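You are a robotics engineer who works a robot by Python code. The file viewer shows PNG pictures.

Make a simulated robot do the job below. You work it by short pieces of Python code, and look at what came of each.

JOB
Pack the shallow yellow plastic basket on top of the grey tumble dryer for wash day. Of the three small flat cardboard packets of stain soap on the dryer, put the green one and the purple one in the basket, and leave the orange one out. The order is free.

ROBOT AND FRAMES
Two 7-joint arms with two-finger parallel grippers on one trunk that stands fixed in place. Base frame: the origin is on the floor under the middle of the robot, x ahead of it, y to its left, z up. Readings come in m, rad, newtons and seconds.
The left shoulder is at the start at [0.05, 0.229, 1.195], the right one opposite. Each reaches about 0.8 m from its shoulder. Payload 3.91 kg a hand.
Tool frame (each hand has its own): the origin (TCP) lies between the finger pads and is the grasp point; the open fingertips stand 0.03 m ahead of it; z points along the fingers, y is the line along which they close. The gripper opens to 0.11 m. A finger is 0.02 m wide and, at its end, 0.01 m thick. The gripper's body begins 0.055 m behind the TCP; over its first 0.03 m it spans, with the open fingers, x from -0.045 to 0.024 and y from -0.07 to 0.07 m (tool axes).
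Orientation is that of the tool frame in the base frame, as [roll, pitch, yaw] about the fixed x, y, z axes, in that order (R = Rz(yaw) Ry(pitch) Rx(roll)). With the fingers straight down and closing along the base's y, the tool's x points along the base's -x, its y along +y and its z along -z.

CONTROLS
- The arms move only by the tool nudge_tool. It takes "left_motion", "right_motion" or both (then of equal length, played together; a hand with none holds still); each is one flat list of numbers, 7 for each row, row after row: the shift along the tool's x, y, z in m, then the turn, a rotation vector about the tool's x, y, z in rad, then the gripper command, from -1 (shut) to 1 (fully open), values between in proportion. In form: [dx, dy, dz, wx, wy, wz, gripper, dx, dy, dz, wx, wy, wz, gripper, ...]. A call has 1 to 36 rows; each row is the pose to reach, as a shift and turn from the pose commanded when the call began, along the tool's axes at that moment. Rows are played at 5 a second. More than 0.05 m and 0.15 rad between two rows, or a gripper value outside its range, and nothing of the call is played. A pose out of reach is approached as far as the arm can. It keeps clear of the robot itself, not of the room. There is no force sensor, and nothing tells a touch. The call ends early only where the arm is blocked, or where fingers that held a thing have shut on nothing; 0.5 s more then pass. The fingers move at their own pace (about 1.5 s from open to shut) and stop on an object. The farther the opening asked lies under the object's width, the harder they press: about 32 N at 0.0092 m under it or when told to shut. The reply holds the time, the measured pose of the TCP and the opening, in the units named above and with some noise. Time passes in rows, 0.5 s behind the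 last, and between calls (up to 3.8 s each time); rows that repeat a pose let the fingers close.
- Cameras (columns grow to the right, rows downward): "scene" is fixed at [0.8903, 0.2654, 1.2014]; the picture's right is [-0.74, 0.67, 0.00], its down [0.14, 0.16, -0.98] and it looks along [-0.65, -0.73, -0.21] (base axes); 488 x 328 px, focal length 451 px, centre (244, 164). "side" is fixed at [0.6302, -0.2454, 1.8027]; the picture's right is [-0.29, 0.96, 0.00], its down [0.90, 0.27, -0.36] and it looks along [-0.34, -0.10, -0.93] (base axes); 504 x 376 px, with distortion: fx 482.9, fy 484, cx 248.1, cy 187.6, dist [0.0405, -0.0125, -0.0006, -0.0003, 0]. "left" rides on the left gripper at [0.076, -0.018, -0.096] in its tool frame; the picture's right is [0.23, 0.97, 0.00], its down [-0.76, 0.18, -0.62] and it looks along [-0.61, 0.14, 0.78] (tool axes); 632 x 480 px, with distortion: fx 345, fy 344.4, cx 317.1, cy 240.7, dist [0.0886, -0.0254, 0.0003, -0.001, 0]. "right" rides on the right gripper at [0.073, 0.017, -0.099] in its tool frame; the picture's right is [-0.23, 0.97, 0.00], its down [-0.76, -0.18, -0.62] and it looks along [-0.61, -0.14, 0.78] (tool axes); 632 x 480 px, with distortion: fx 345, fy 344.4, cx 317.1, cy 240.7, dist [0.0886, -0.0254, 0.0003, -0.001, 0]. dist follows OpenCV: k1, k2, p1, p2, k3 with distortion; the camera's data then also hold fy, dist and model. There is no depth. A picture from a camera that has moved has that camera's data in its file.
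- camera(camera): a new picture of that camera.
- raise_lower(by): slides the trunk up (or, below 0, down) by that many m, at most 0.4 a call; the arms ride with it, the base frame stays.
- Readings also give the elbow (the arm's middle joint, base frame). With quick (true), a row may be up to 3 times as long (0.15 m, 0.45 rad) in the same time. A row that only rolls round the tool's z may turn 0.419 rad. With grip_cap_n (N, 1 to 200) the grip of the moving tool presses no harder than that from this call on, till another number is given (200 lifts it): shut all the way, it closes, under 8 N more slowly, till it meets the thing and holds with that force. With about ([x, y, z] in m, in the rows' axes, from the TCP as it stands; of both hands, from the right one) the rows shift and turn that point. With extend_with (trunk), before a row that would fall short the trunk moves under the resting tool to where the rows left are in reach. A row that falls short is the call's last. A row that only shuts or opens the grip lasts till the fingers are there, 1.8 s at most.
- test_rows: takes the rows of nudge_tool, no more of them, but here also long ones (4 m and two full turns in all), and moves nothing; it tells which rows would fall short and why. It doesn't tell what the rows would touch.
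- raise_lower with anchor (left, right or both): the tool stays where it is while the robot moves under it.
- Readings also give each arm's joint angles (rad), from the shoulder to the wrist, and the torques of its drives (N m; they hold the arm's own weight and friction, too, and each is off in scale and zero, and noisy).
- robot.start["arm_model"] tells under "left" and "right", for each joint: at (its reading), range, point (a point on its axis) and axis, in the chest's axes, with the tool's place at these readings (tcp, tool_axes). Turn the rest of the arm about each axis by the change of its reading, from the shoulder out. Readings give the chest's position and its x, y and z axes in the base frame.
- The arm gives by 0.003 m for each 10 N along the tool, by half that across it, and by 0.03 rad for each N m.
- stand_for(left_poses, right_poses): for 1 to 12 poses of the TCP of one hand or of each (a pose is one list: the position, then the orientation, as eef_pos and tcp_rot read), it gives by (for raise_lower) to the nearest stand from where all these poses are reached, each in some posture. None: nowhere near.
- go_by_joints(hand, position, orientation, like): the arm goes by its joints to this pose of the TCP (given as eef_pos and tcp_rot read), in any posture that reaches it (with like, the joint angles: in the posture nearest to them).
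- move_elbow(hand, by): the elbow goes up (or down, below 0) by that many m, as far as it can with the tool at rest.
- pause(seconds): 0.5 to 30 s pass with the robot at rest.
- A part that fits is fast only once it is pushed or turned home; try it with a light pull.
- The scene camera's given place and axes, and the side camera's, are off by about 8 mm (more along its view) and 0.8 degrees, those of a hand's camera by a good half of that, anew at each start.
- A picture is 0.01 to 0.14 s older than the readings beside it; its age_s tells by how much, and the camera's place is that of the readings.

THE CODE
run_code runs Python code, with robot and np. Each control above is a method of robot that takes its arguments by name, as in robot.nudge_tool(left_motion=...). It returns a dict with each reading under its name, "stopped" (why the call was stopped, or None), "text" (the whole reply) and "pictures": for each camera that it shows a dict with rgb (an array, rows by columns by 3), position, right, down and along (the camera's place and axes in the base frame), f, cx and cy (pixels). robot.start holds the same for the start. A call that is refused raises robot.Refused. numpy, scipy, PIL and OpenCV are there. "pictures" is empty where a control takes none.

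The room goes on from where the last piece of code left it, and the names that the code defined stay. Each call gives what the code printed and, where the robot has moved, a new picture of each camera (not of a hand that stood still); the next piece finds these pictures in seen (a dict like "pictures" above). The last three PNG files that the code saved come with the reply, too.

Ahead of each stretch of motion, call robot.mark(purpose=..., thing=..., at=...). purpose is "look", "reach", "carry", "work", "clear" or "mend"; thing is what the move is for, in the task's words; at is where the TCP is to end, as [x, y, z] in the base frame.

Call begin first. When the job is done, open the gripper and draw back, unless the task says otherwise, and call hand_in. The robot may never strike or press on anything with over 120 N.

Request:
begin()

```text
The code runs in /workdir/runs/start0.
time_s: 0.0
left_eef_pos: [0.4131, -0.0569, 1.1708]
left_tcp_rot: [3.141, 0.0, -3.142]
left_grip_width: 0.1099
left_joint angles: [1.862, 0.059, -1.395, 1.41, 1.834, -1.801, 1.408]
left_joint torques: [12.1, 1.92, 6.92, -1.66, -0.23, 0.08, -0.14]
left_elbow: [0.3457, 0.2265, 1.2868]
right_eef_pos: [0.2487, -0.3336, 1.2292]
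right_tcp_rot: [3.141, 0.0, 3.141]
right_grip_width: 0.1102
right_joint angles: [0.295, 1.937, 0.403, 2.182, -0.84, 1.885, -2.389]
right_joint torques: [2.84, 6.6, 4.27, -3.91, 0.11, -0.12, 0.06]
right_elbow: [0.0337, -0.5147, 1.3154]
trunk travel left (down, up): [-0.415, 0.088]
chest position: [-0.0008, 0.0001, 1.1951]
chest axes: [[1.0, 0.0, 0.0], [0.0, 1.0, 0.0], [0.0, 0.0, 1.0]]
at 0 s; pictures: scene, right, left, side
```

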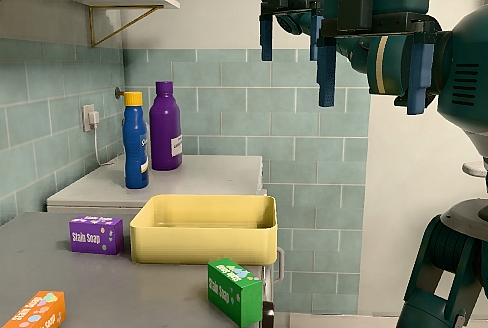

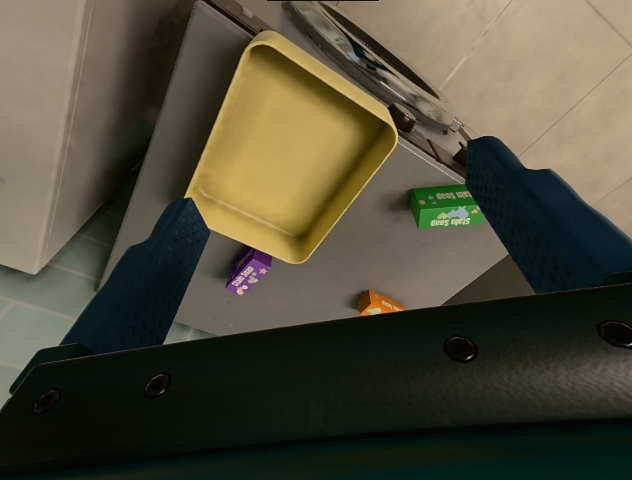

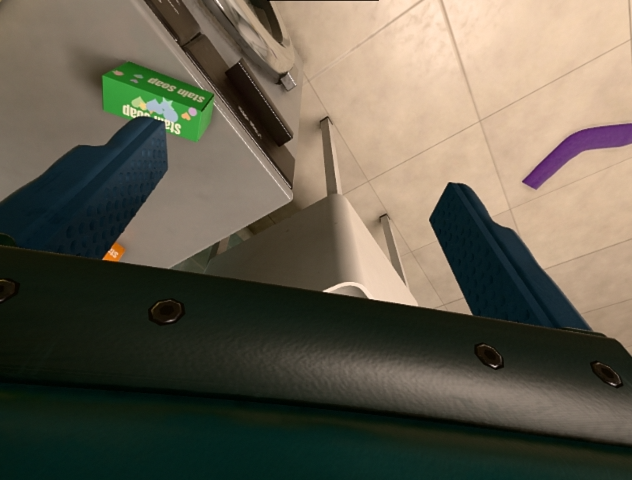

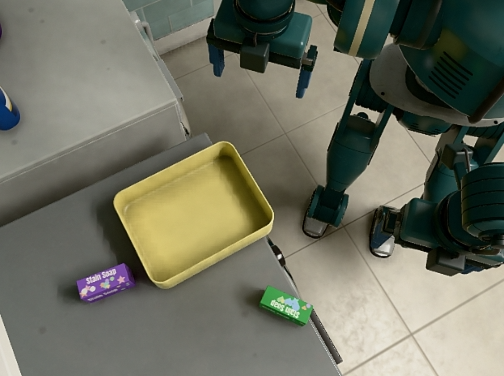

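```python
from PIL import Image
import cv2
P=robot.start["pictures"]
for k,v in P.items():
    print(k,{a:(b if a!='rgb' else b.shape) for a,b in v.items()})
print(robot.start["arm_model"])
def crop(p,box,s,name):
    im=Image.fromarray(p['rgb']).crop(box); im=im.resize((im.width*s,im.height*s),Image.BICUBIC); im.save(name)
crop(P['scene'],(0,170,300,328),4,'a.png')
crop(P['side'],(50,120,350,350),4,'b.png')
crop(P['right'],(170,10,500,340),3,'c.png')
```

```text
scene {'position': array([0.8903, 0.2654, 1.2014]), 'right': array([-0.744 ,  0.6682,  0.    ]), 'down': array([ 0.1408,  0.1568, -0.9775]), 'along': array([-0.6532, -0.7273, -0.2107]), 'f': 450.6, 'cx': 244.0, 'cy': 164.0, 'age_s': 0.115, 'rgb': (328, 488, 3)}
right {'position': array([ 0.1764, -0.3162,  1.3269]), 'right': array([ 2.274e-01,  9.738e-01, -4.000e-04]), 'down': array([ 0.7626, -0.1778,  0.6219]), 'along': array([ 0.6055, -0.1417, -0.7831]), 'f': 345.0, 'cx': 317.1, 'cy': 240.7, 'fy': 344.4, 'dist': array([ 0.0886, -0.0254,  0.0003, -0.001 ,  0.    ]), 'model': 'radial', 'age_s': 0.094, 'rgb': (480, 632, 3)}
left {'position': array([ 0.3368, -0.0741,  1.2665]), 'right': array([-2.280e-01,  9.737e-01, -1.000e-04]), 'down': array([0.7614, 0.1785, 0.6233]), 'along': array([ 0.6068,  0.142 , -0.7821]), 'f': 345.0, 'cx': 317.1, 'cy': 240.7, 'fy': 344.4, 'dist': array([ 0.0886, -0.0254,  0.0003, -0.001 ,  0.    ]), 'model': 'radial', 'age_s': 0.111, 'rgb': (480, 632, 3)}
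side {'position': array([ 0.6302, -0.2454,  1.8027]), 'right': array([-0.2862,  0.9582,  0.    ]), 'down': array([ 0.8957,  0.2675, -0.3551]), 'along': array([-0.3403, -0.1016, -0.9348]), 'f': 482.9, 'cx': 248.1, 'cy': 187.6, 'fy': 484.0, 'dist': array([ 0.0405, -0.0125, -0.0006, -0.0003,  0.    ]), 'model': 'radial', 'age_s': 0.107, 'rgb': (376, 504, 3)}
{'left': {'at': [1.86192, 0.05882, -1.39417, 1.41058, 1.83417, -1.80118, 1.40866], 'range': [[-1.15192, 2.96706], [-0.40143, 2.56563], [-2.56563, 2.56563], [0.03491, 2.51327], [-2.86234, 2.86234], [-2.00713, 2.00713], [-3.00197, 3.00197]], 'point': [[0.05, 0.1646, 0.0], [0.05, 0.229, 0.0], [0.1389, 0.2345, 0.0266], [0.3465, 0.2276, 0.0925], [0.3805, 0.1396, 0.1195], [0.4126, -0.0564, 0.1661], [0.4126, -0.0564, 0.1111]], 'axis': [[0.0, -1.0, 0.0], [-0.287, 0.0, 0.9579], [-0.9563, -0.0588, -0.2865], [0.2924, -0.1754, -0.9401], [-0.1574, 0.9608, -0.2282], [-0.9868, -0.1617, 0.0002], [0.0002, -0.0001, 1.0]], 'slides': [False, False, False, False, False, False, False], 'tcp': [0.4126, -0.0564, -0.0239], 'tool_axes': [[-1.0, -0.0002, 0.0002], [-0.0002, 1.0, 0.0001], [-0.0002, 0.0001, -1.0]]}, 'right': {'at': [0.29426, 1.93819, 0.403, 2.18079, -0.8395, 1.88461, -2.38901], 'range': [[-1.15192, 2.96706], [-0.40143, 2.56563], [-2.56563, 2.56563], [0.03491, 2.51327], [-2.86234, 2.86234], [-2.00713, 2.00713], [-3.00197, 3.00197]], 'point': [[0.05, -0.1646, 0.0], [0.05, -0.229, 0.0], [0.0403, -0.3158, 0.032], [0.0332, -0.5155, 0.1189], [0.107, -0.4668, 0.1612], [0.2486, -0.3342, 0.2242], [0.2486, -0.3342, 0.1692]], 'axis': [[0.0, -1.0, 0.0], [-0.957, 0.0, -0.29], [-0.1042, -0.9333, 0.3437], [-0.6243, 0.3304, 0.7079], [0.6943, 0.6501, 0.3088], [-0.6835, 0.73, 0.0], [0.0002, 0.0001, -1.0]], 'slides': [False, False, False, False, False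, False, False], 'tcp': [0.2487, -0.3341, 0.0342], 'tool_axes': [[-1.0, 0.0, -0.0002], [0.0, 1.0, 0.0001], [0.0002, 0.0001, -1.0]]}}
at 0 s; pictures: a.png, b.png, c.png
```

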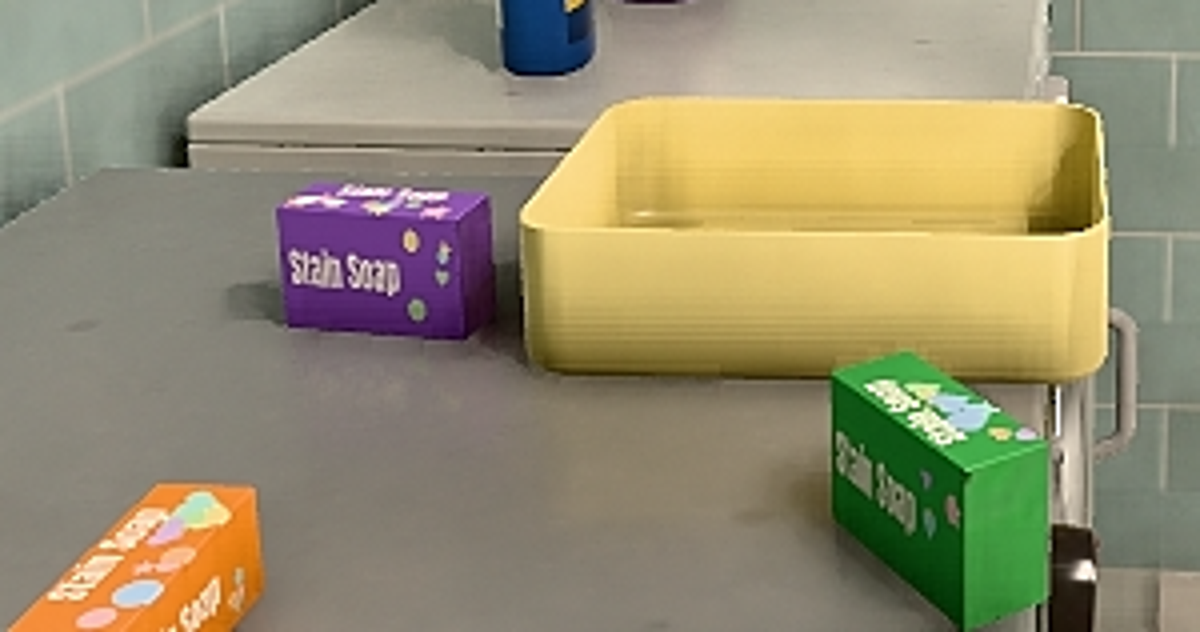

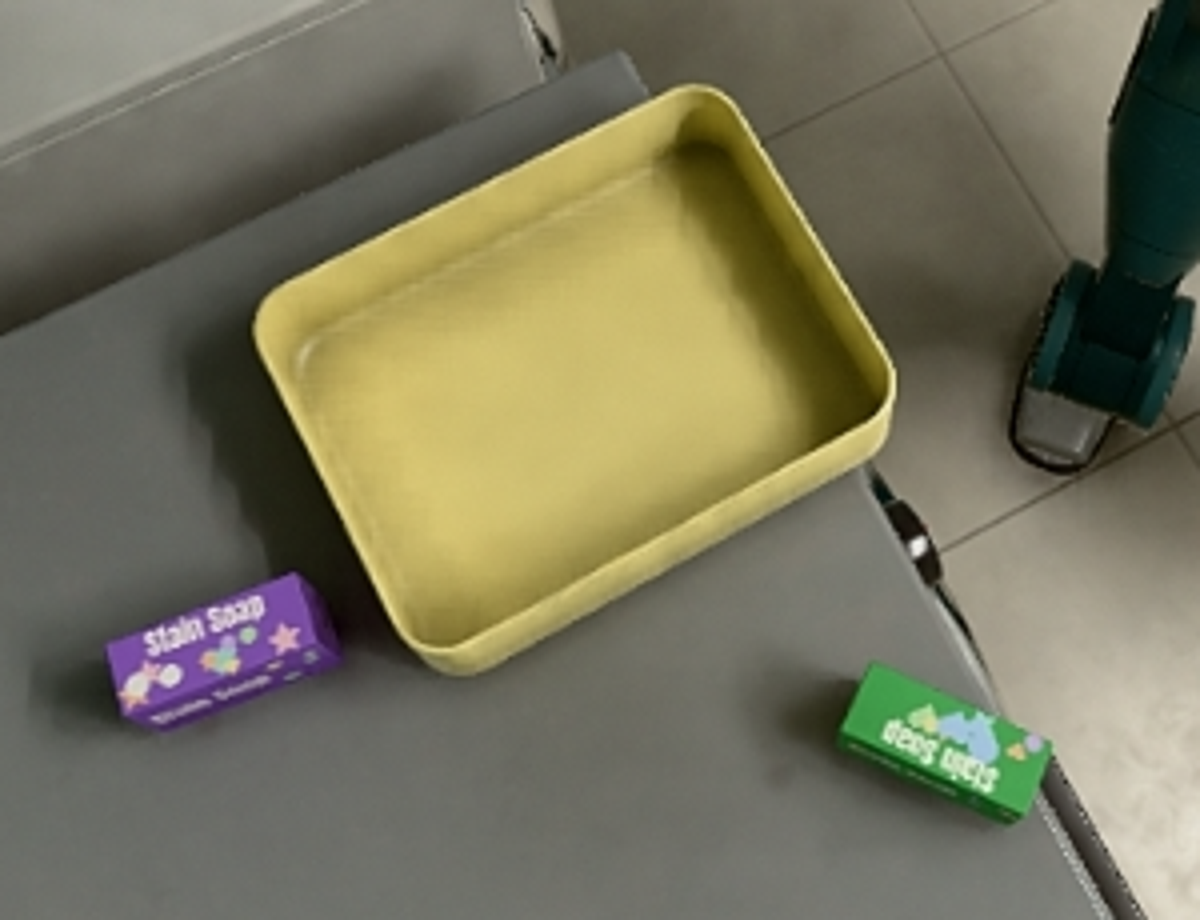

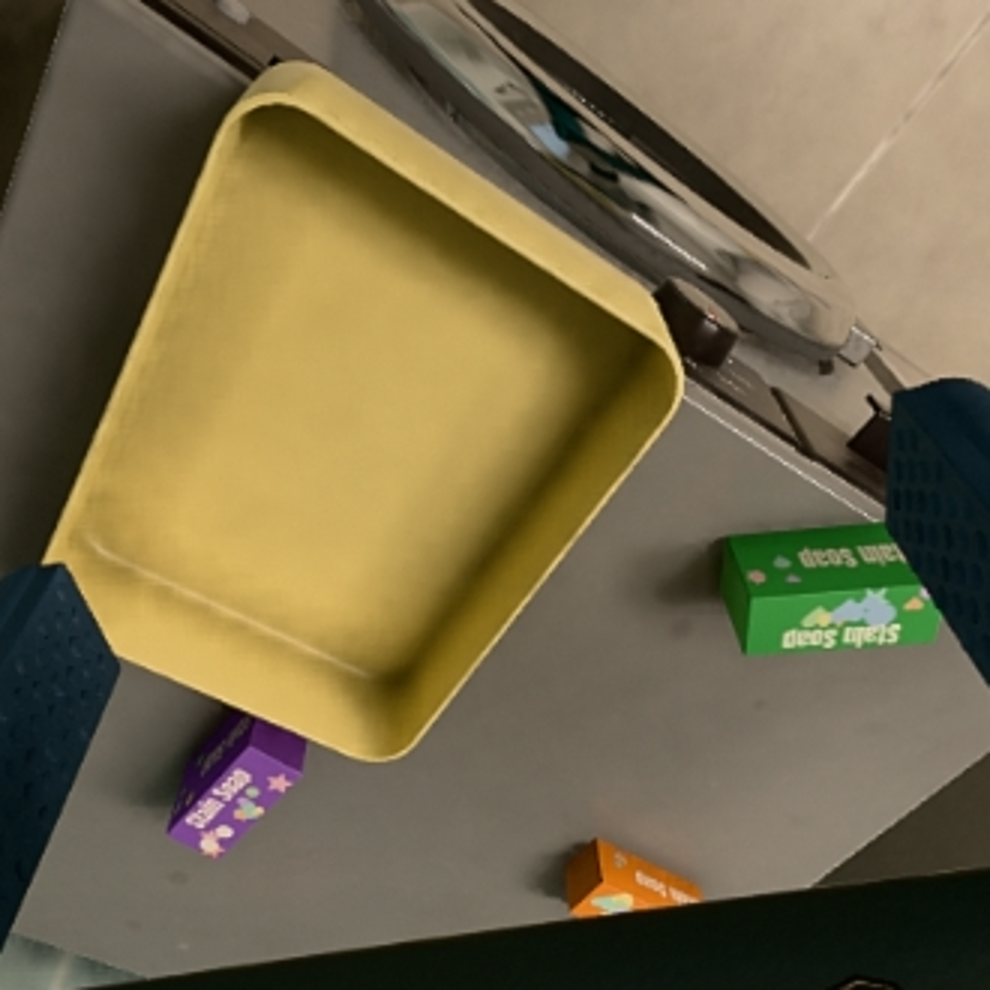

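```python
def mosaic(items,s,name):
    ims=[]
    for p,(x,y) in items:
        im=Image.fromarray(p['rgb']).crop((x,y,x+120,y+90)).resize((120*s,90*s),Image.BICUBIC); ims.append(im)
    W=Image.new('RGB',(240*s,90*s*((len(ims)+1)//2)))
    for i,im in enumerate(ims): W.paste(im,((i%2)*120*s,(i//2)*90*s))
    W.save(name)
mosaic([(P['scene'],(180,240)),(P['side'],(230,260)),(P['right'],(390,160)),(P['left'],(97,55))],5,'a.png')
mosaic([(P['scene'],(40,190)),(P['side'],(50,240)),(P['right'],(190,220))],5,'b.png')
```

```text
at 0 s; pictures: a.png, b.png
```

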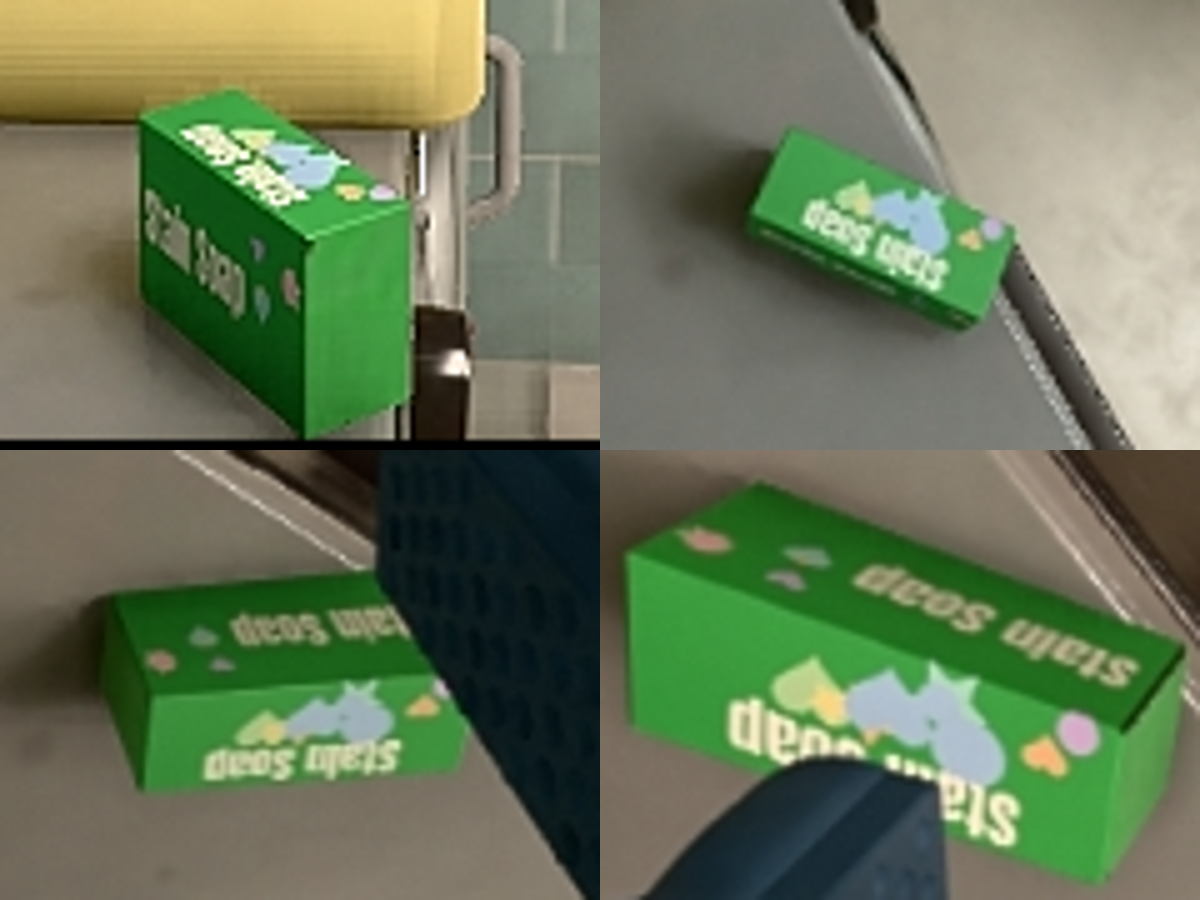

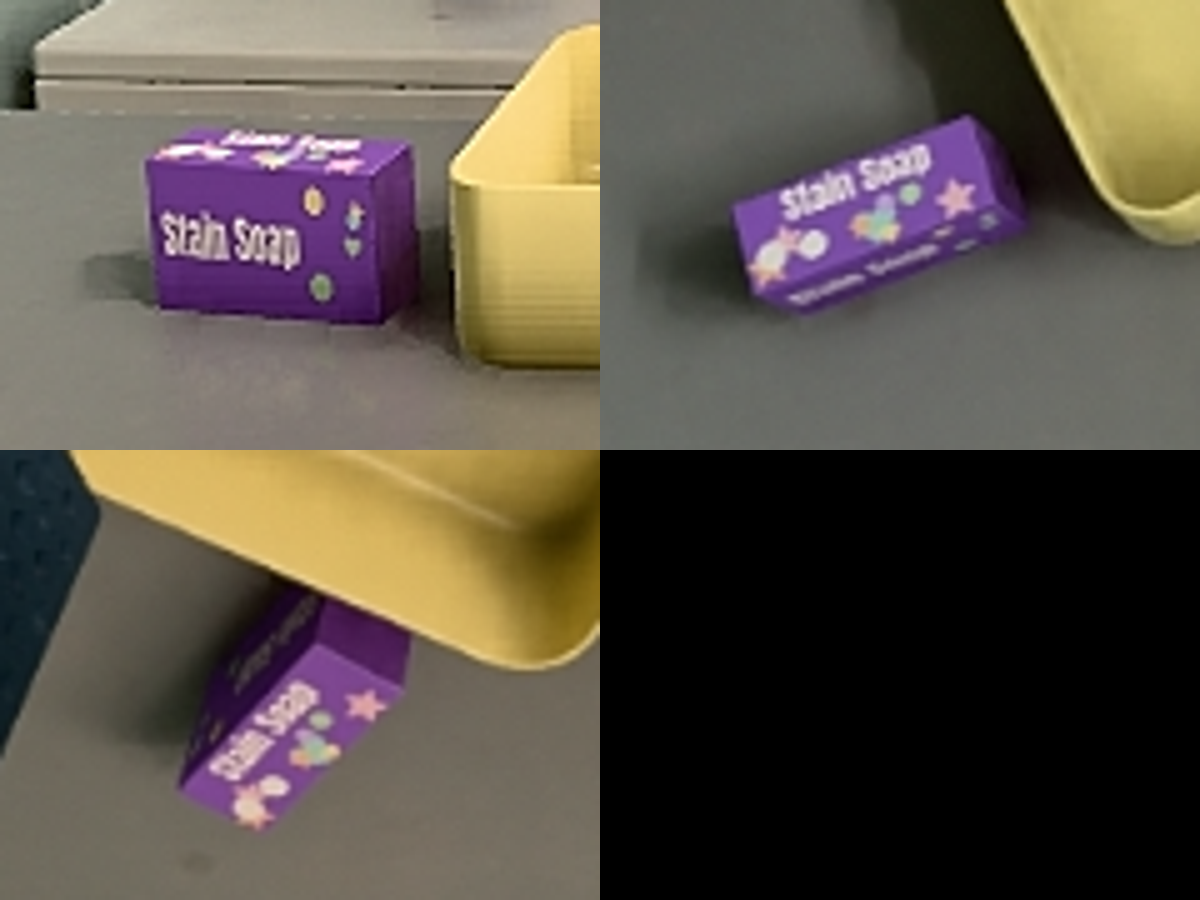

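```python
from scipy.optimize import least_squares
from scipy.spatial.transform import Rotation as Ro
def proj(p,X,d=np.zeros(6)):
    X=np.atleast_2d(X).astype(float)
    Rc=Ro.from_rotvec(d[3:]).as_matrix()@np.array([p['right'],p['down'],p['along']]).T
    Y=(X-(p['position']+d[:3]))@Rc
    K=np.array([[p['f'],0,p['cx']],[0,p.get('fy',p['f']),p['cy']],[0,0,1]])
    return cv2.projectPoints(Y,np.zeros(3),np.zeros(3),K,np.array(p.get('dist',np.zeros(5)),float))[0][:,0]
def ray(p,uv,d=np.zeros(6)):
    K=np.array([[p['f'],0,p['cx']],[0,p.get('fy',p['f']),p['cy']],[0,0,1]])
    n=cv2.undistortPoints(np.array([[uv]],float),K,np.array(p.get('dist',np.zeros(5)),float))[0,0]
    Rc=Ro.from_rotvec(d[3:]).as_matrix()@np.array([p['right'],p['down'],p['along']]).T
    v=Rc@np.array([n[0],n[1],1]); return p['position']+d[:3],v/np.linalg.norm(v)
def onz(p,uv,z,d=np.zeros(6)):
    o,v=ray(p,uv,d); return o+v*(z-o[2])/v[2]
def tri(rs):
    A=sum(np.eye(3)-np.outer(v,v) for o,v in rs); b=sum((np.eye(3)-np.outer(v,v))@o for o,v in rs); return np.linalg.solve(A,b)
obs=[]
def add(box,cam,org,off,d,s=5):
    for k,(u,v) in d.items(): obs.append((box,cam,k,np.array([org[0]+(u-off[0])/s,org[1]+(v-off[1])/s])))
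add('g','scene',(180,240),(0,0),dict(At=(139,118),Bt=(234,89),Ct=(411,205),Dt=(305,242),Db=(306,438),Cb=(410,398),Ab=(142,298)))
add('g','side',(230,260),(600,0),dict(Bt=(790,126),At=(750,214),Ct=(1017,228),Dt=(978,318),Db=(961,333),Ab=(748,233)))
add('g','right',(390,160),(0,450),dict(Bt=(149,695),At=(141,792),Dt=(462,769),Bb=(111,595)))
add('g','left',(97,55),(600,450),dict(Bt=(628,552),At=(633,727),Ct=(1122,734),Dt=(1102,885),Bb=(759,482),Cb=(1187,644)))
add('p','scene',(40,190),(0,0),dict(At=(146,160),Dt=(373,172),Ct=(412,143),Bt=(191,131),Ab=(160,308),Db=(383,324),Cb=(418,288)))
add('p','side',(50,240),(600,0),dict(Bt=(732,207),Ct=(969,115),Dt=(1001,203),At=(756,296),Ab=(800,316),Db=(1027,226)))
add('p','right',(190,220),(0,450),dict(Ct=(317,643),Dt=(403,688),Bt=(179,790),At=(261,833)))
for b in 'gp':
    for k in ['At','Bt','Ct','Dt','Ab','Bb','Cb','Db']:
        rs=[ray(P[c],uv) for bb,c,kk,uv in obs if bb==b and kk==k]
        if len(rs)>1: print(b,k,len(rs),tri(rs).round(4))
SG=dict(A=(-1,-1),B=(-1,1),C=(1,1),D=(1,-1))
def corner(q,z0,k):
    x,y,a,L,W,H=q; s=SG[k[0]]
    return np.array([x+s[0]*L/2*np.cos(a)-s[1]*W/2*np.sin(a),y+s[0]*L/2*np.sin(a)+s[1]*W/2*np.cos(a),z0+(H if k[1]=='t' else 0)])
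cams=['scene','side','right','left']
def res(x):
    r=[]
    D={c:x[13+6*i:19+6*i] for i,c in enumerate(cams)}
    for b,c,k,uv in obs:
        r+=list((proj(P[c],corner(x[0:6] if b=='g' else x[6:12],x[12],k),D[c])[0]-uv)/0.5)
    for c in cams:
        s=1 if c in('scene','side') else .55
        r+=list(D[c][:3]/(0.006*s))+list(D[c][3:]/(0.009*s))
    return np.array(r)
x0=np.r_[0.49,-0.2,1.4,.09,.035,.055,0.6,-0.5,2.2,.09,.035,.055,0.85,np.zeros(24)]
S=least_squares(res,x0); X=S.x
np.set_printoptions(suppress=True,precision=4)
print(X[:6],X[6:12],X[12],X[13:].reshape(4,6),np.sqrt(np.mean(S.fun**2)))
print(np.sqrt(np.diag(np.linalg.inv(S.jac.T@S.jac)))[:13])
DC={c:X[13+6*i:19+6*i] for i,c in enumerate(cams)}
```

```text
g At 4 [ 0.5065 -0.2493  0.9099]
g Bt 4 [ 0.4723 -0.2447  0.9105]
g Ct 3 [ 0.4822 -0.1605  0.9032]
g Dt 4 [ 0.5181 -0.1606  0.9086]
g Ab 2 [ 0.506  -0.2545  0.845 ]
g Bb 2 [ 0.4608 -0.238   0.8759]
g Cb 2 [ 0.4784 -0.1587  0.845 ]
g Db 2 [ 0.5175 -0.1654  0.8425]
p At 3 [ 0.5959 -0.5596  0.9115]
p Bt 3 [ 0.5696 -0.5804  0.9113]
p Ct 3 [ 0.513  -0.5096  0.9128]
p Dt 3 [ 0.5393 -0.488   0.9125]
p Ab 2 [ 0.5943 -0.5706  0.8504]
p Db 2 [ 0.5372 -0.4995  0.85  ]
[ 0.4984 -0.1999  1.4453  0.0903  0.0346  0.0593] [ 0.5549 -0.5364  2.2446  0.0907  0.0337  0.0592] 0.8434392188283694 [[-0.0038 -0.0104 -0.0021  0.0115 -0.0065  0.002 ]
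 [ 0.      0.0006  0.0017  0.0115  0.0013  0.0002]
 [-0.0027 -0.0037 -0.0006 -0.0125  0.003   0.0014]
 [ 0.0038  0.0067  0.0007  0.0048 -0.0033  0.001 ]] 0.6895874726080982
[0.0026 0.0025 0.0046 0.0007 0.0004 0.0007 0.003  0.0039 0.0066 0.0008
 0.0006 0.0008 0.0043]
at 0 s; pictures: none, as the robot has not moved
```

```python
rim={'side':[(50+u/4,120+v/4) for u,v in [(300,270),(450,198),(600,124),(670,91),(700,85),(735,107),(790,192),(850,292),(893,370),(884,410),(800,458),(650,542),(500,628),(440,650),(400,625),(340,505),(280,388),(254,330),(268,293)]],
'right':[(170+u/3,10+v/3) for u,v in [(278,99),(232,112),(200,185),(140,330),(70,505),(400,172),(550,266),(660,335),(683,380),(620,480),(520,610),(430,729),(380,761),(300,735),(200,690)]],
'scene':[(u/4,170+v/4) for u,v in [(600,229),(800,232),(1000,234),(1085,230),(1108,205),(1104,130),(1085,106),(950,101),(750,98),(640,98),(600,116),(560,165),(522,212)]]}
def sd(q,pt):
    x,y,a,L,W,r,z=q
    d=pt[:2]-[x,y]; u=abs(d@[np.cos(a),np.sin(a)])-L/2+r; v=abs(d@[-np.sin(a),np.cos(a)])-W/2+r
    return np.hypot(max(u,0),max(v,0))+min(max(u,v),0)-r
def rb(q): return [sd(q,onz(P[c],uv,q[6],DC[c]))*(0.3 if c=='scene' else 1) for c in rim for uv in rim[c]]
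B=least_squares(rb,[0.37,-0.41,2.3,.25,.2,.02,.91]); print(B.x,np.abs(B.fun).max()); BK=B.x
z0=X[12]
print('dryer corners',onz(P['side'],(50+622/4,120+52/4),z0,DC['side']),onz(P['side'],(50+1110/4,120+920/4),z0,DC['side']),onz(P['left'],(292,200),z0,DC['left']),onz(P['scene'],(25,212),z0,DC['scene']))
print('orange',onz(P['scene'],(157/4,170+485/4),z0+.059,DC['scene']),onz(P['scene'],(255/4,170+487/4),z0+.059,DC['scene']))
crop(P['scene'],(0,0,488,328),2,'a.png');crop(P['side'],(0,0,504,376),2,'b.png')
```

```text
[ 0.3763 -0.4199  2.3777  0.2614  0.2014  0.025   0.9149] 0.002494802052780215
dryer corners [ 0.1832 -0.4655  0.8434] [ 0.5485 -0.1016  0.8434] [ 0.6069 -0.0402  0.8434] [ 0.5914 -0.8632  0.8434]
orange [ 0.7261 -0.3279  0.9024] [ 0.7024 -0.3052  0.9024]
at 0 s; pictures: a.png, b.png
```

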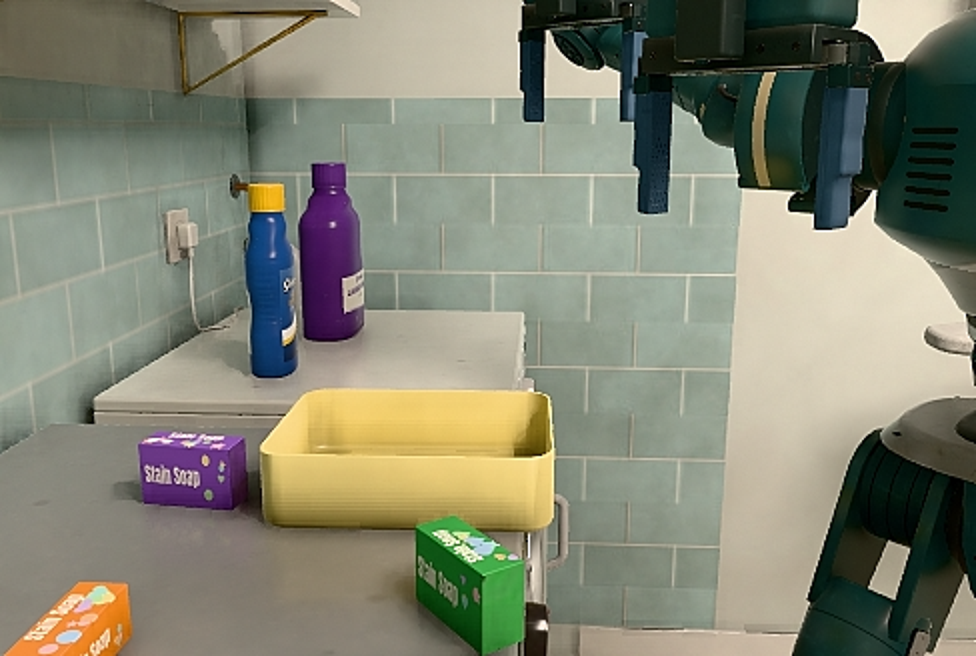

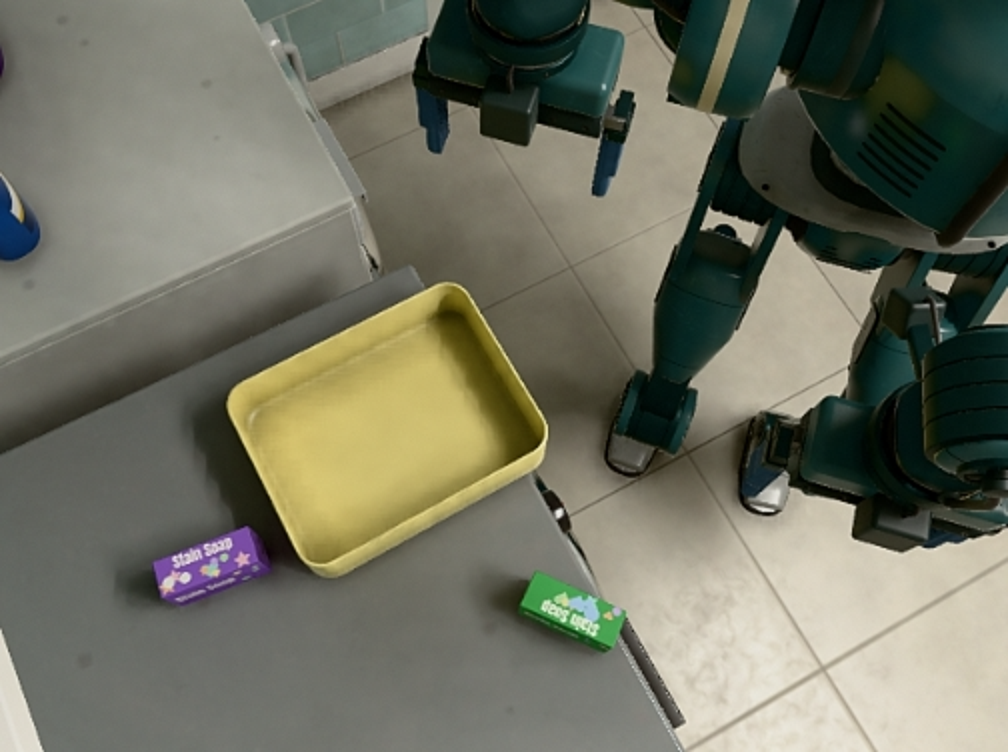

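```python
o1,v1=ray(P['side'],(0,314),DC['side']);_,v2=ray(P['side'],(22,376),DC['side']);n=np.cross(v1,v2)
o,v=ray(P['scene'],(180,3),DC['scene']); print('shelf corner',o+v*((o1-o)@n)/(v@n))
from scipy.spatial.transform import Slerp
def ori(head,tilt=0):
    # heading of tool -x (deg); tilt>0: fingers lean toward the heading
    return Ro.from_euler('z',head,degrees=True)*Ro.from_euler('y',-tilt,degrees=True)*Ro.from_matrix(np.diag([-1.,1,-1]))
def G(w): return float(np.clip(w/0.055-1,-1,1))
cur=dict(p=np.array([0.2487,-0.3336,1.2292]),R=ori(0),g=1.0)
def rows(poses,c=None):
    c=c or cur; out=[]
    for p,R,g in poses: out+=list(c['R'].inv().apply(np.array(p)-c['p']))+list((c['R'].inv()*R).as_rotvec())+[g]
    return [float(a) for a in out]
def bez(C,t):
    C=[np.array(c,float) for c in C]
    while len(C)>1: C=[a*(1-t)+b*t for a,b in zip(C,C[1:])]
    return C[0]
def ease(t,a=0.25):
    t=np.clip(t,0,1); v=1/(1-a)
    return v*t*t/(2*a) if t<a else (1-v*(1-t)**2/(2*a) if t>1-a else v*(t-a/2))
def path(ctrl,R1,g1,n,c=None,rw=(0,1),gw=(0,1)):
    c=c or cur
    pts=np.array([bez([c['p']]+ctrl,t) for t in np.linspace(0,1,300)]); s=np.r_[0,np.cumsum(np.linalg.norm(np.diff(pts,axis=0),axis=1))]; s/=s[-1]
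    sl=Slerp([0,1],Ro.concatenate([c['R'],R1])); out=[]
    for i in range(1,n+1):
        t=i/n; e=ease(t)
        out.append((np.array([np.interp(e,s,pts[:,k]) for k in range(3)]),sl(float(np.clip(ease((t-rw[0])/(rw[1]-rw[0]),0.2),0,1))),c['g']+(g1-c['g'])*float(np.clip((t-gw[0])/(gw[1]-gw[0]),0,1))))
    return out
def play(poses,**kw):
    r=robot.nudge_tool(right_motion=rows(poses),**kw)
    cur.update(p=np.array(poses[-1][0]),R=poses[-1][1],g=poses[-1][2])
    print(r['text']); print('stopped',r['stopped'],'cmd',cur['p'],'rot err',(Ro.from_euler('xyz',r['right_tcp_rot'])*cur['R'].inv()).as_rotvec())
    return r
hb=np.degrees(BK[2])-180; U=np.array([np.cos(np.radians(hb)),np.sin(np.radians(hb)),0]); V=np.array([-U[1],U[0],0]); BC=np.array([BK[0],BK[1],0]); Z=np.array([0,0,1.])
hg=np.degrees(X[2])-180; hp=np.degrees(X[8])-180
gp=np.array([X[0],X[1],0.888]); pp=np.array([X[6],X[7],0.888])
gd=BC-0.035*U+0.03*V+0.891*Z; pd=BC+0.045*U-0.03*V+0.891*Z
print(hb,hg,hp,gd,pd)
for tl in (0,12):
    T=[(gp+.09*Z,ori(hg),.5),(gp,ori(hg),.5),(gp+.11*Z,ori(hg),.5),(gd+.11*Z,ori(hb),.5),(gd,ori(hb),.5),(gd+.1*Z,ori(hb),.5),(pp+.09*Z,ori(hp,tl),.5),(pp,ori(hp,tl),.5),(pp+.11*Z,ori(hp,tl),.5),(pd+.11*Z,ori(hb,tl),.5),(pd,ori(hb,tl),.5)]
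    print(tl,robot.test_rows(right_motion=rows(T))['text'])
A1=path([[0.37,-0.33,1.13],[gp[0]-0.01,gp[1]-0.03,1.05],gp+0.085*Z],ori(hg),G(0.08),16)
print(robot.test_rows(right_motion=rows(A1))['text'])
```

```text
shelf corner [-0.0859 -1.18    1.4022]
-43.766630899211265 -97.1909279628896 -51.394061736158505 [ 0.3718 -0.3741  0.891 ] [ 0.3881 -0.4727  0.891 ]
0 right hand would fall short: row 2, 3, 7, 8, 9 (row 2: joint 1, 2 at its end (1 is at the shoulder); short by 0.079 m and 0.0 rad; another posture of the arm reaches the last pose; with extend_with the robot looks for a place from which the rows are in reach)
12 right hand would fall short: row 2, 3, 8, 9 (row 2: joint 1, 2 at its end (1 is at the shoulder); short by 0.079 m and 0.0 rad; another posture of the arm reaches the last pose; with extend_with the robot looks for a place from which the rows are in reach)
every row is in reach
at 0 s; pictures: scene, side
```

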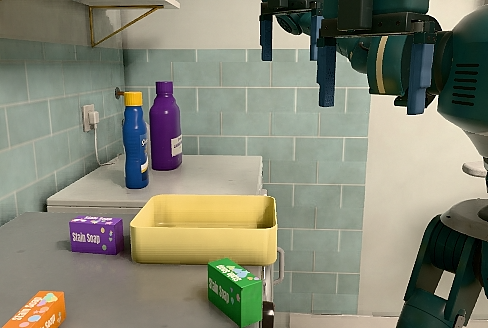

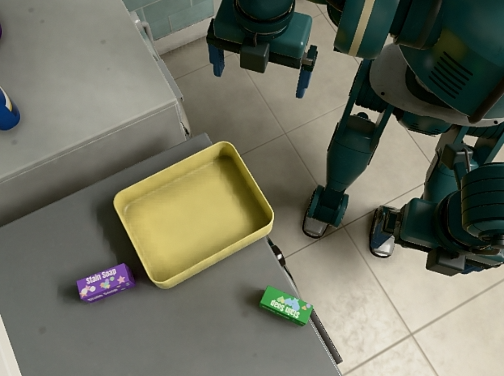

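```python
def FK(q,side='right',chest=np.array([-0.0008,0.0001,1.1951])):
    M=robot.start['arm_model'][side]; R=np.eye(3); t=np.zeros(3); pts=[]
    for i in range(7):
        p=np.array(M['point'][i]); pts.append(R@p+t+chest)
        a=np.array(M['axis'][i]); Ri=Ro.from_rotvec(a/np.linalg.norm(a)*(q[i]-M['at'][i])).as_matrix()
        t=t+R@(p-Ri@p); R=R@Ri
    return R@np.array(M['tcp'])+t+chest,Ro.from_matrix(R@np.array(M['tool_axes']).T),np.array(pts)
MR=robot.start['arm_model']['right']; lo,hi=np.array(MR['range']).T; q0=np.array(MR['at'])
def IK(p,R,qi,ez=None):
    def f(q):
        a,b,pts=FK(q); r=list((a-p)*10)+list((b*R.inv()).as_rotvec()*3)+list((q-qi)*0.01)
        if ez is not None: r.append((pts[3][2]-ez)*1)
        return r
    s=least_squares(f,np.clip(qi,lo+.01,hi-.01),bounds=(lo,hi)); a,b,pts=FK(s.x)
    return s.x,np.linalg.norm(a-p),pts[3]
for ez in (1.25,1.2,1.15,1.1):
    print(ez,IK(gp+.085*Z,ori(hg),np.array([1.2,.7,-1,1.4,-1.5,1.6,-1]),ez))
for tl in (0,12,20):
  q=IK(gp+.085*Z,ori(hg),np.array([1.2,.7,1,1.4,-1.5,1.6,-1]),1.17)[0]
  print(tl)
  for p,R,g in [(gp+.09*Z,ori(hg),.5),(gp,ori(hg),.5),(gd+.11*Z,ori(hb),.5),(gd,ori(hb),.5),(pp+.09*Z,ori(hp,tl),.5),(pp,ori(hp,tl),.5),(pd+.11*Z,ori(hb,tl),.5),(pd,ori(hb,tl),.5)]:
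    q,e,el=IK(p,R,q); print(q,round(e,4),el)
```

```text
1.25 (array([ 1.8188,  0.6681, -2.0272,  1.6119, -1.3805,  1.2677, -0.5751]), np.float64(5.099226033187866e-06), array([ 0.298 , -0.4069,  1.249 ]))
1.2 (array([ 1.5996,  0.7202, -1.7114,  1.6119, -1.5541,  1.4484, -0.556 ]), np.float64(3.8634125679238365e-06), array([ 0.2952, -0.4185,  1.1993]))
1.15 (array([ 1.3714,  0.7168, -1.3902,  1.6119, -1.7188,  1.625 , -0.5676]), np.float64(2.707367522359356e-06), array([ 0.2917, -0.4177,  1.1497]))
1.1 (array([ 1.1543,  0.6576, -1.0752,  1.6119, -1.8961,  1.8033, -0.611 ]), np.float64(1.921899636058125e-06), array([ 0.2872, -0.4045,  1.1002]))
0
[ 1.4647  0.7251 -1.5061  1.6135 -1.6504  1.5684 -0.5592] 0.0 [ 0.2932 -0.4196  1.1704]
[ 1.3197  0.6942 -1.5762  1.5435 -1.7611  1.4006 -0.579 ] 0.0 [ 0.2923 -0.4119  1.1326]
[ 1.4529  1.4171 -1.4561  2.0385 -1.5878  1.5773 -1.7572] 0.0 [ 0.1161 -0.5322  1.1894]
[ 1.2547  1.3616 -1.5973  1.9655 -1.766   1.288  -1.7448] 0.0 [ 0.1288 -0.528   1.1685]
[ 1.4877  0.8544 -1.4871  0.6292 -1.6198  1.5389 -2.4711] 0.0 [ 0.2672 -0.4496  1.1786]
[ 1.3177  0.7576 -1.471   0.4546 -1.5837  1.3732 -2.5553] 0.0 [ 0.281  -0.4275  1.1372]
[ 1.3993  1.4886 -1.4006  1.769  -1.5847  1.5729 -2.0984] 0.0 [ 0.0942 -0.5362  1.1907]
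[ 1.2142  1.4308 -1.5351  1.6993 -1.6636  1.2628 -2.0955] 0.0 [ 0.1085 -0.5331  1.1737]
12
[ 1.4647  0.7251 -1.5061  1.6135 -1.6504  1.5684 -0.5592] 0.0 [ 0.2932 -0.4196  1.1704]
[ 1.3197  0.6942 -1.5762  1.5435 -1.7611  1.4006 -0.579 ] 0.0 [ 0.2923 -0.4119  1.1326]
[ 1.4529  1.4171 -1.4561  2.0385 -1.5878  1.5773 -1.7572] 0.0 [ 0.1161 -0.5322  1.1894]
[ 1.2547  1.3616 -1.5973  1.9655 -1.766   1.288  -1.7448] 0.0 [ 0.1288 -0.528   1.1685]
[ 1.4837  1.0073 -1.5292  0.99   -1.7558  1.3862 -2.2427] 0.0 [ 0.2311 -0.4803  1.18  ]
[ 1.3126  0.9452 -1.5472  0.8882 -1.7377  1.1949 -2.2525] 0.0 [ 0.2405 -0.4685  1.145 ]
[ 1.4191  1.5558 -1.4442  1.9373 -1.7736  1.4628 -1.9835] 0.0 [ 0.0738 -0.5386  1.1939]
[ 1.2339  1.4882 -1.5995  1.8613 -1.9173  1.1545 -1.9027] 0.0 [ 0.0919 -0.5362  1.1795]
20
[ 1.4647  0.7251 -1.5061  1.6135 -1.6504  1.5684 -0.5592] 0.0 [ 0.2932 -0.4196  1.1704]
[ 1.3197  0.6942 -1.5762  1.5435 -1.7611  1.4006 -0.579 ] 0.0 [ 0.2923 -0.4119  1.1326]
[ 1.4529  1.4171 -1.4561  2.0385 -1.5878  1.5773 -1.7572] 0.0 [ 0.1161 -0.5322  1.1894]
[ 1.2547  1.3616 -1.5973  1.9655 -1.766   1.288  -1.7448] 0.0 [ 0.1288 -0.528   1.1685]
[ 1.4777  1.0709 -1.5536  1.1566 -1.885   1.3063 -2.1071] 0.0 [ 0.2146 -0.4914  1.1799]
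[ 1.3112  1.0093 -1.5884  1.0593 -1.8914  1.1078 -2.0773] 0.0 [ 0.225  -0.4807  1.148 ]
[ 1.4197  1.593  -1.4742  2.0391 -1.9231  1.4027 -1.8943] 0.0 [ 0.0623 -0.5393  1.195 ]
[ 1.2317  1.5131 -1.6403  1.9522 -2.1182  1.111  -1.7541] 0.0 [ 0.0843 -0.5372  1.1812]
at 0 s; pictures: none, as the robot has not moved
```

```python
for ez in (1.22,1.17,1.1):
  q1,e,el=IK(gp+.1*Z,ori(hg),np.array([1.4,.7,-1.5,1.6,-1.6,1.5,-.6]),ez); print(ez,q1)
  for t in np.linspace(0,1,11):
    a,b,pts=FK(q0+(q1-q0)*t); print(round(t,1),a,b.apply([0,0,1]),'elbow',pts[3],'wrist',pts[5])
print(ori(hg).as_euler('xyz'),ori(0).as_euler('xyz'))
```

```text
1.22 [ 1.688   0.7145 -1.789   1.6159 -1.488   1.4262 -0.5594]
0.0 [ 0.2479 -0.334   1.2293] [ 0.0002  0.0001 -1.    ] elbow [ 0.0324 -0.5154  1.314 ] wrist [ 0.2478 -0.3341  1.4193]
0.1 [ 0.2707 -0.3515  1.2086] [ 0.0266  0.1523 -0.988 ] elbow [ 0.034  -0.5288  1.2748] wrist [ 0.2655 -0.3805  1.3963]
0.2 [ 0.2967 -0.3599  1.1821] [ 0.0414  0.281  -0.9588] elbow [ 0.0458 -0.5367  1.2372] wrist [ 0.2887 -0.4133  1.3642]
0.3 [ 0.3256 -0.3568  1.152 ] [ 0.0391  0.3804 -0.924 ] elbow [ 0.0671 -0.5389  1.204 ] wrist [ 0.3181 -0.4291  1.3276]
0.4 [ 0.356  -0.3417  1.1211] [ 0.0193  0.4461 -0.8948] elbow [ 0.0961 -0.5355  1.1776] wrist [ 0.3522 -0.4264  1.2911]
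0.5 [ 0.3856 -0.3163  1.0914] [-0.0134  0.4744 -0.8802] elbow [ 0.1308 -0.5266  1.1601] wrist [ 0.388  -0.4064  1.2586]
0.6 [ 0.4124 -0.2843  1.0639] [-0.0504  0.4625 -0.8852] elbow [ 0.1683 -0.5126  1.1525] wrist [ 0.4219 -0.3721  1.2321]
0.7 [ 0.4355 -0.251   1.0389] [-0.0796  0.4079 -0.9096] elbow [ 0.2061 -0.494   1.1553] wrist [ 0.4505 -0.3284  1.2118]
0.8 [ 0.4557 -0.2224  1.0168] [-0.0879  0.3102 -0.9466] elbow [ 0.2413 -0.4715  1.1682] wrist [ 0.4723 -0.2813  1.1967]
0.9 [ 0.4755 -0.204   0.9988] [-0.0636  0.172  -0.983 ] elbow [ 0.2716 -0.4457  1.1901] wrist [ 0.4875 -0.2366  1.1856]
1.0 [ 0.4984 -0.1999  0.988 ] [ 0. -0. -1.] elbow [ 0.295  -0.4173  1.2196] wrist [ 0.4983 -0.1999  1.178 ]
1.17 [ 1.4604  0.7246 -1.469   1.6159 -1.6521  1.6029 -0.5593]
0.0 [ 0.2479 -0.334   1.2293] [ 0.0002  0.0001 -1.    ] elbow [ 0.0324 -0.5154  1.314 ] wrist [ 0.2478 -0.3341  1.4193]
0.1 [ 0.2706 -0.3544  1.2103] [ 0.0298  0.1254 -0.9917] elbow [ 0.0353 -0.5285  1.2759] wrist [ 0.2649 -0.3782  1.3987]
0.2 [ 0.2957 -0.3671  1.1849] [ 0.0469  0.2309 -0.9718] elbow [ 0.0468 -0.5364  1.2389] wrist [ 0.2867 -0.411   1.3696]
0.3 [ 0.3232 -0.3697  1.1553] [ 0.0482  0.3131 -0.9485] elbow [ 0.0663 -0.5389  1.2052] wrist [ 0.314  -0.4292  1.3355]
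0.4 [ 0.3525 -0.3613  1.1238] [ 0.034   0.3688 -0.9289] elbow [ 0.0926 -0.5359  1.1767] wrist [ 0.3459 -0.4313  1.3003]
0.5 [ 0.3818 -0.3424  1.0929] [ 0.0076  0.3944 -0.9189] elbow [ 0.1243 -0.5276  1.155 ] wrist [ 0.3803 -0.4173  1.2675]
0.6 [ 0.4098 -0.3152  1.0642] [-0.0242  0.3867 -0.9219] elbow [ 0.1595 -0.5143  1.1413] wrist [ 0.4143 -0.3886  1.2394]
0.7 [ 0.435  -0.2832  1.0388] [-0.0518  0.343  -0.9379] elbow [ 0.196  -0.4963  1.1361] wrist [ 0.4448 -0.3483  1.217 ]
0.8 [ 0.4574 -0.2507  1.0171] [-0.064   0.2622 -0.9629] elbow [ 0.2317 -0.4741  1.1395] wrist [ 0.4695 -0.3004  1.2001]
0.9 [ 0.4778 -0.2218  0.9998] [-0.0496  0.146  -0.988 ] elbow [ 0.2647 -0.4483  1.1511] wrist [ 0.4872 -0.2494  1.1876]
1.0 [ 0.4984 -0.1999  0.988 ] [-0.  0. -1.] elbow [ 0.2932 -0.4195  1.17  ] wrist [ 0.4983 -0.1999  1.178 ]
1.1 [ 1.1564  0.6455 -1.0292  1.6159 -1.8988  1.8532 -0.6118]
0.0 [ 0.2479 -0.334   1.2293] [ 0.0002  0.0001 -1.    ] elbow [ 0.0324 -0.5154  1.314 ] wrist [ 0.2478 -0.3341  1.4193]
0.1 [ 0.2711 -0.358   1.2119] [ 0.0358  0.0952 -0.9948] elbow [ 0.0381 -0.5289  1.2748] wrist [ 0.2642 -0.3762  1.4009]
0.2 [ 0.2958 -0.3755  1.1875] [ 0.0562  0.1745 -0.9831] elbow [ 0.0507 -0.5368  1.2362] wrist [ 0.285  -0.4087  1.3742]
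0.3 [ 0.3222 -0.3839  1.1579] [ 0.0606  0.2365 -0.9697] elbow [ 0.0698 -0.5388  1.1998] wrist [ 0.3106 -0.4289  1.3422]
0.4 [ 0.3502 -0.3819  1.1256] [ 0.0501  0.2793 -0.9589] elbow [ 0.0946 -0.5349  1.1671] wrist [ 0.3406 -0.4349  1.3078]
0.5 [ 0.379  -0.369   1.0931] [ 0.028   0.3    -0.9535] elbow [ 0.124  -0.5252  1.1394] wrist [ 0.3736 -0.426   1.2743]
0.6 [ 0.4074 -0.3463  1.0627] [-0.0002  0.2956 -0.9553] elbow [ 0.1567 -0.5099  1.1178] wrist [ 0.4073 -0.4024  1.2442]
0.7 [ 0.4341 -0.3154  1.036 ] [-0.0267  0.2634 -0.9643] elbow [ 0.1912 -0.4894  1.103 ] wrist [ 0.4391 -0.3654  1.2192]
0.8 [ 0.4583 -0.279   1.0143] [-0.0422  0.2021 -0.9784] elbow [ 0.2258 -0.4641  1.0953] wrist [ 0.4662 -0.3173  1.2002]
0.9 [ 0.4796 -0.2397  0.9982] [-0.0364  0.1128 -0.9929] elbow [ 0.2591 -0.4347  1.0946] wrist [ 0.4865 -0.261   1.1868]
1.0 [ 0.4984 -0.1999  0.988 ] [ 0.  0. -1.] elbow [ 0.2894 -0.4017  1.1007] wrist [ 0.4983 -0.1999  1.178 ]
[3.1416 0.     1.4453] [3.1416 0.     3.1416]
at 0 s; pictures: none, as the robot has not moved
```

```python
pre=gp+0.085*Z
q1,e,el=IK(pre,ori(hg),np.array([1.4,.7,-1.5,1.6,-1.6,1.5,-.6]),1.15)
robot.mark(purpose="reach",thing="green packet of stain soap",at=gp.tolist())
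r=robot.go_by_joints(hand="right",position=pre.tolist(),orientation=ori(hg).as_euler('xyz').tolist(),like=q1.tolist())
print(r['text'])
cur.update(p=pre.copy(),R=ori(hg),g=1.0)
```

```text
time_s: 3.4
left_eef_pos: [0.4132, -0.0569, 1.171]
left_tcp_rot: [3.141, 0.0, -3.142]
left_grip_width: 0.1099
left_joint angles: [1.862, 0.059, -1.395, 1.41, 1.834, -1.801, 1.408]
left_joint torques: [11.5, 2.35, 6.71, -1.45, -0.26, 0.18, -0.11]
left_elbow: [0.3469, 0.2275, 1.2897]
right_eef_pos: [0.4992, -0.2001, 0.972]
right_tcp_rot: [-3.141, 0.002, 1.447]
right_grip_width: 0.1102
right_joint angles: [1.361, 0.716, -1.379, 1.613, -1.726, 1.63, -0.569]
right_joint torques: [13.04, 0.12, 6.76, 0.65, 0.05, -0.24, 0.01]
right_elbow: [0.2921, -0.4169, 1.1505]
trunk travel left (down, up): [-0.415, 0.088]
chest position: [-0.0008, 0.0, 1.1954]
chest axes: [[1.0, 0.0, 0.0], [0.0, 1.0, 0.0001], [0.0, -0.0001, 1.0]]
at 3 s; pictures: scene, right, side
```

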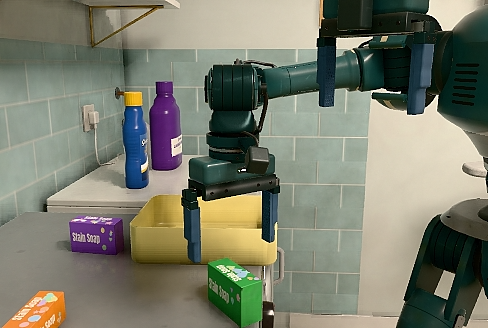

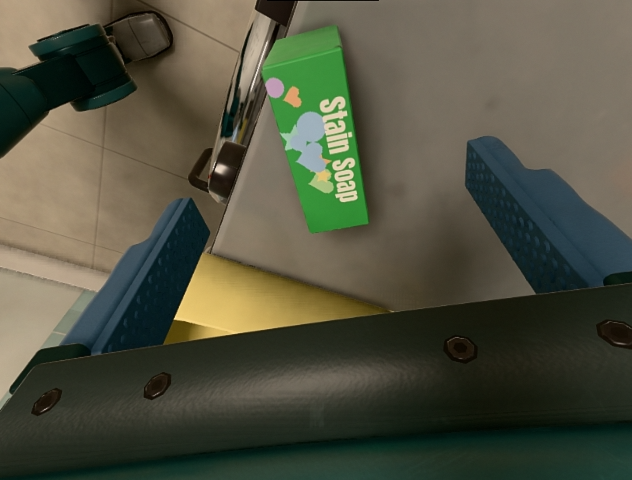

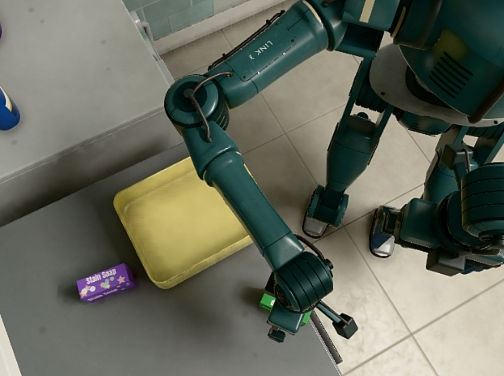

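```python
P1=dict(seen); r1=r
crop(P1['right'],(200,10,440,250),4,'a.png')
for k in ['At','Bt','Ct','Dt','Cb','Db']: print(k,(proj(P1['right'],corner(X[:6],X[12],k))[0]-[200,10])*4)
```

```text
At [644.0679 816.9676]
Bt [416.4555 860.4071]
Ct [205.858  204.1832]
Dt [517.8177 120.3995]
Cb [265.7816 106.2832]
Db [506.036  38.954]
at 3 s; pictures: a.png
```

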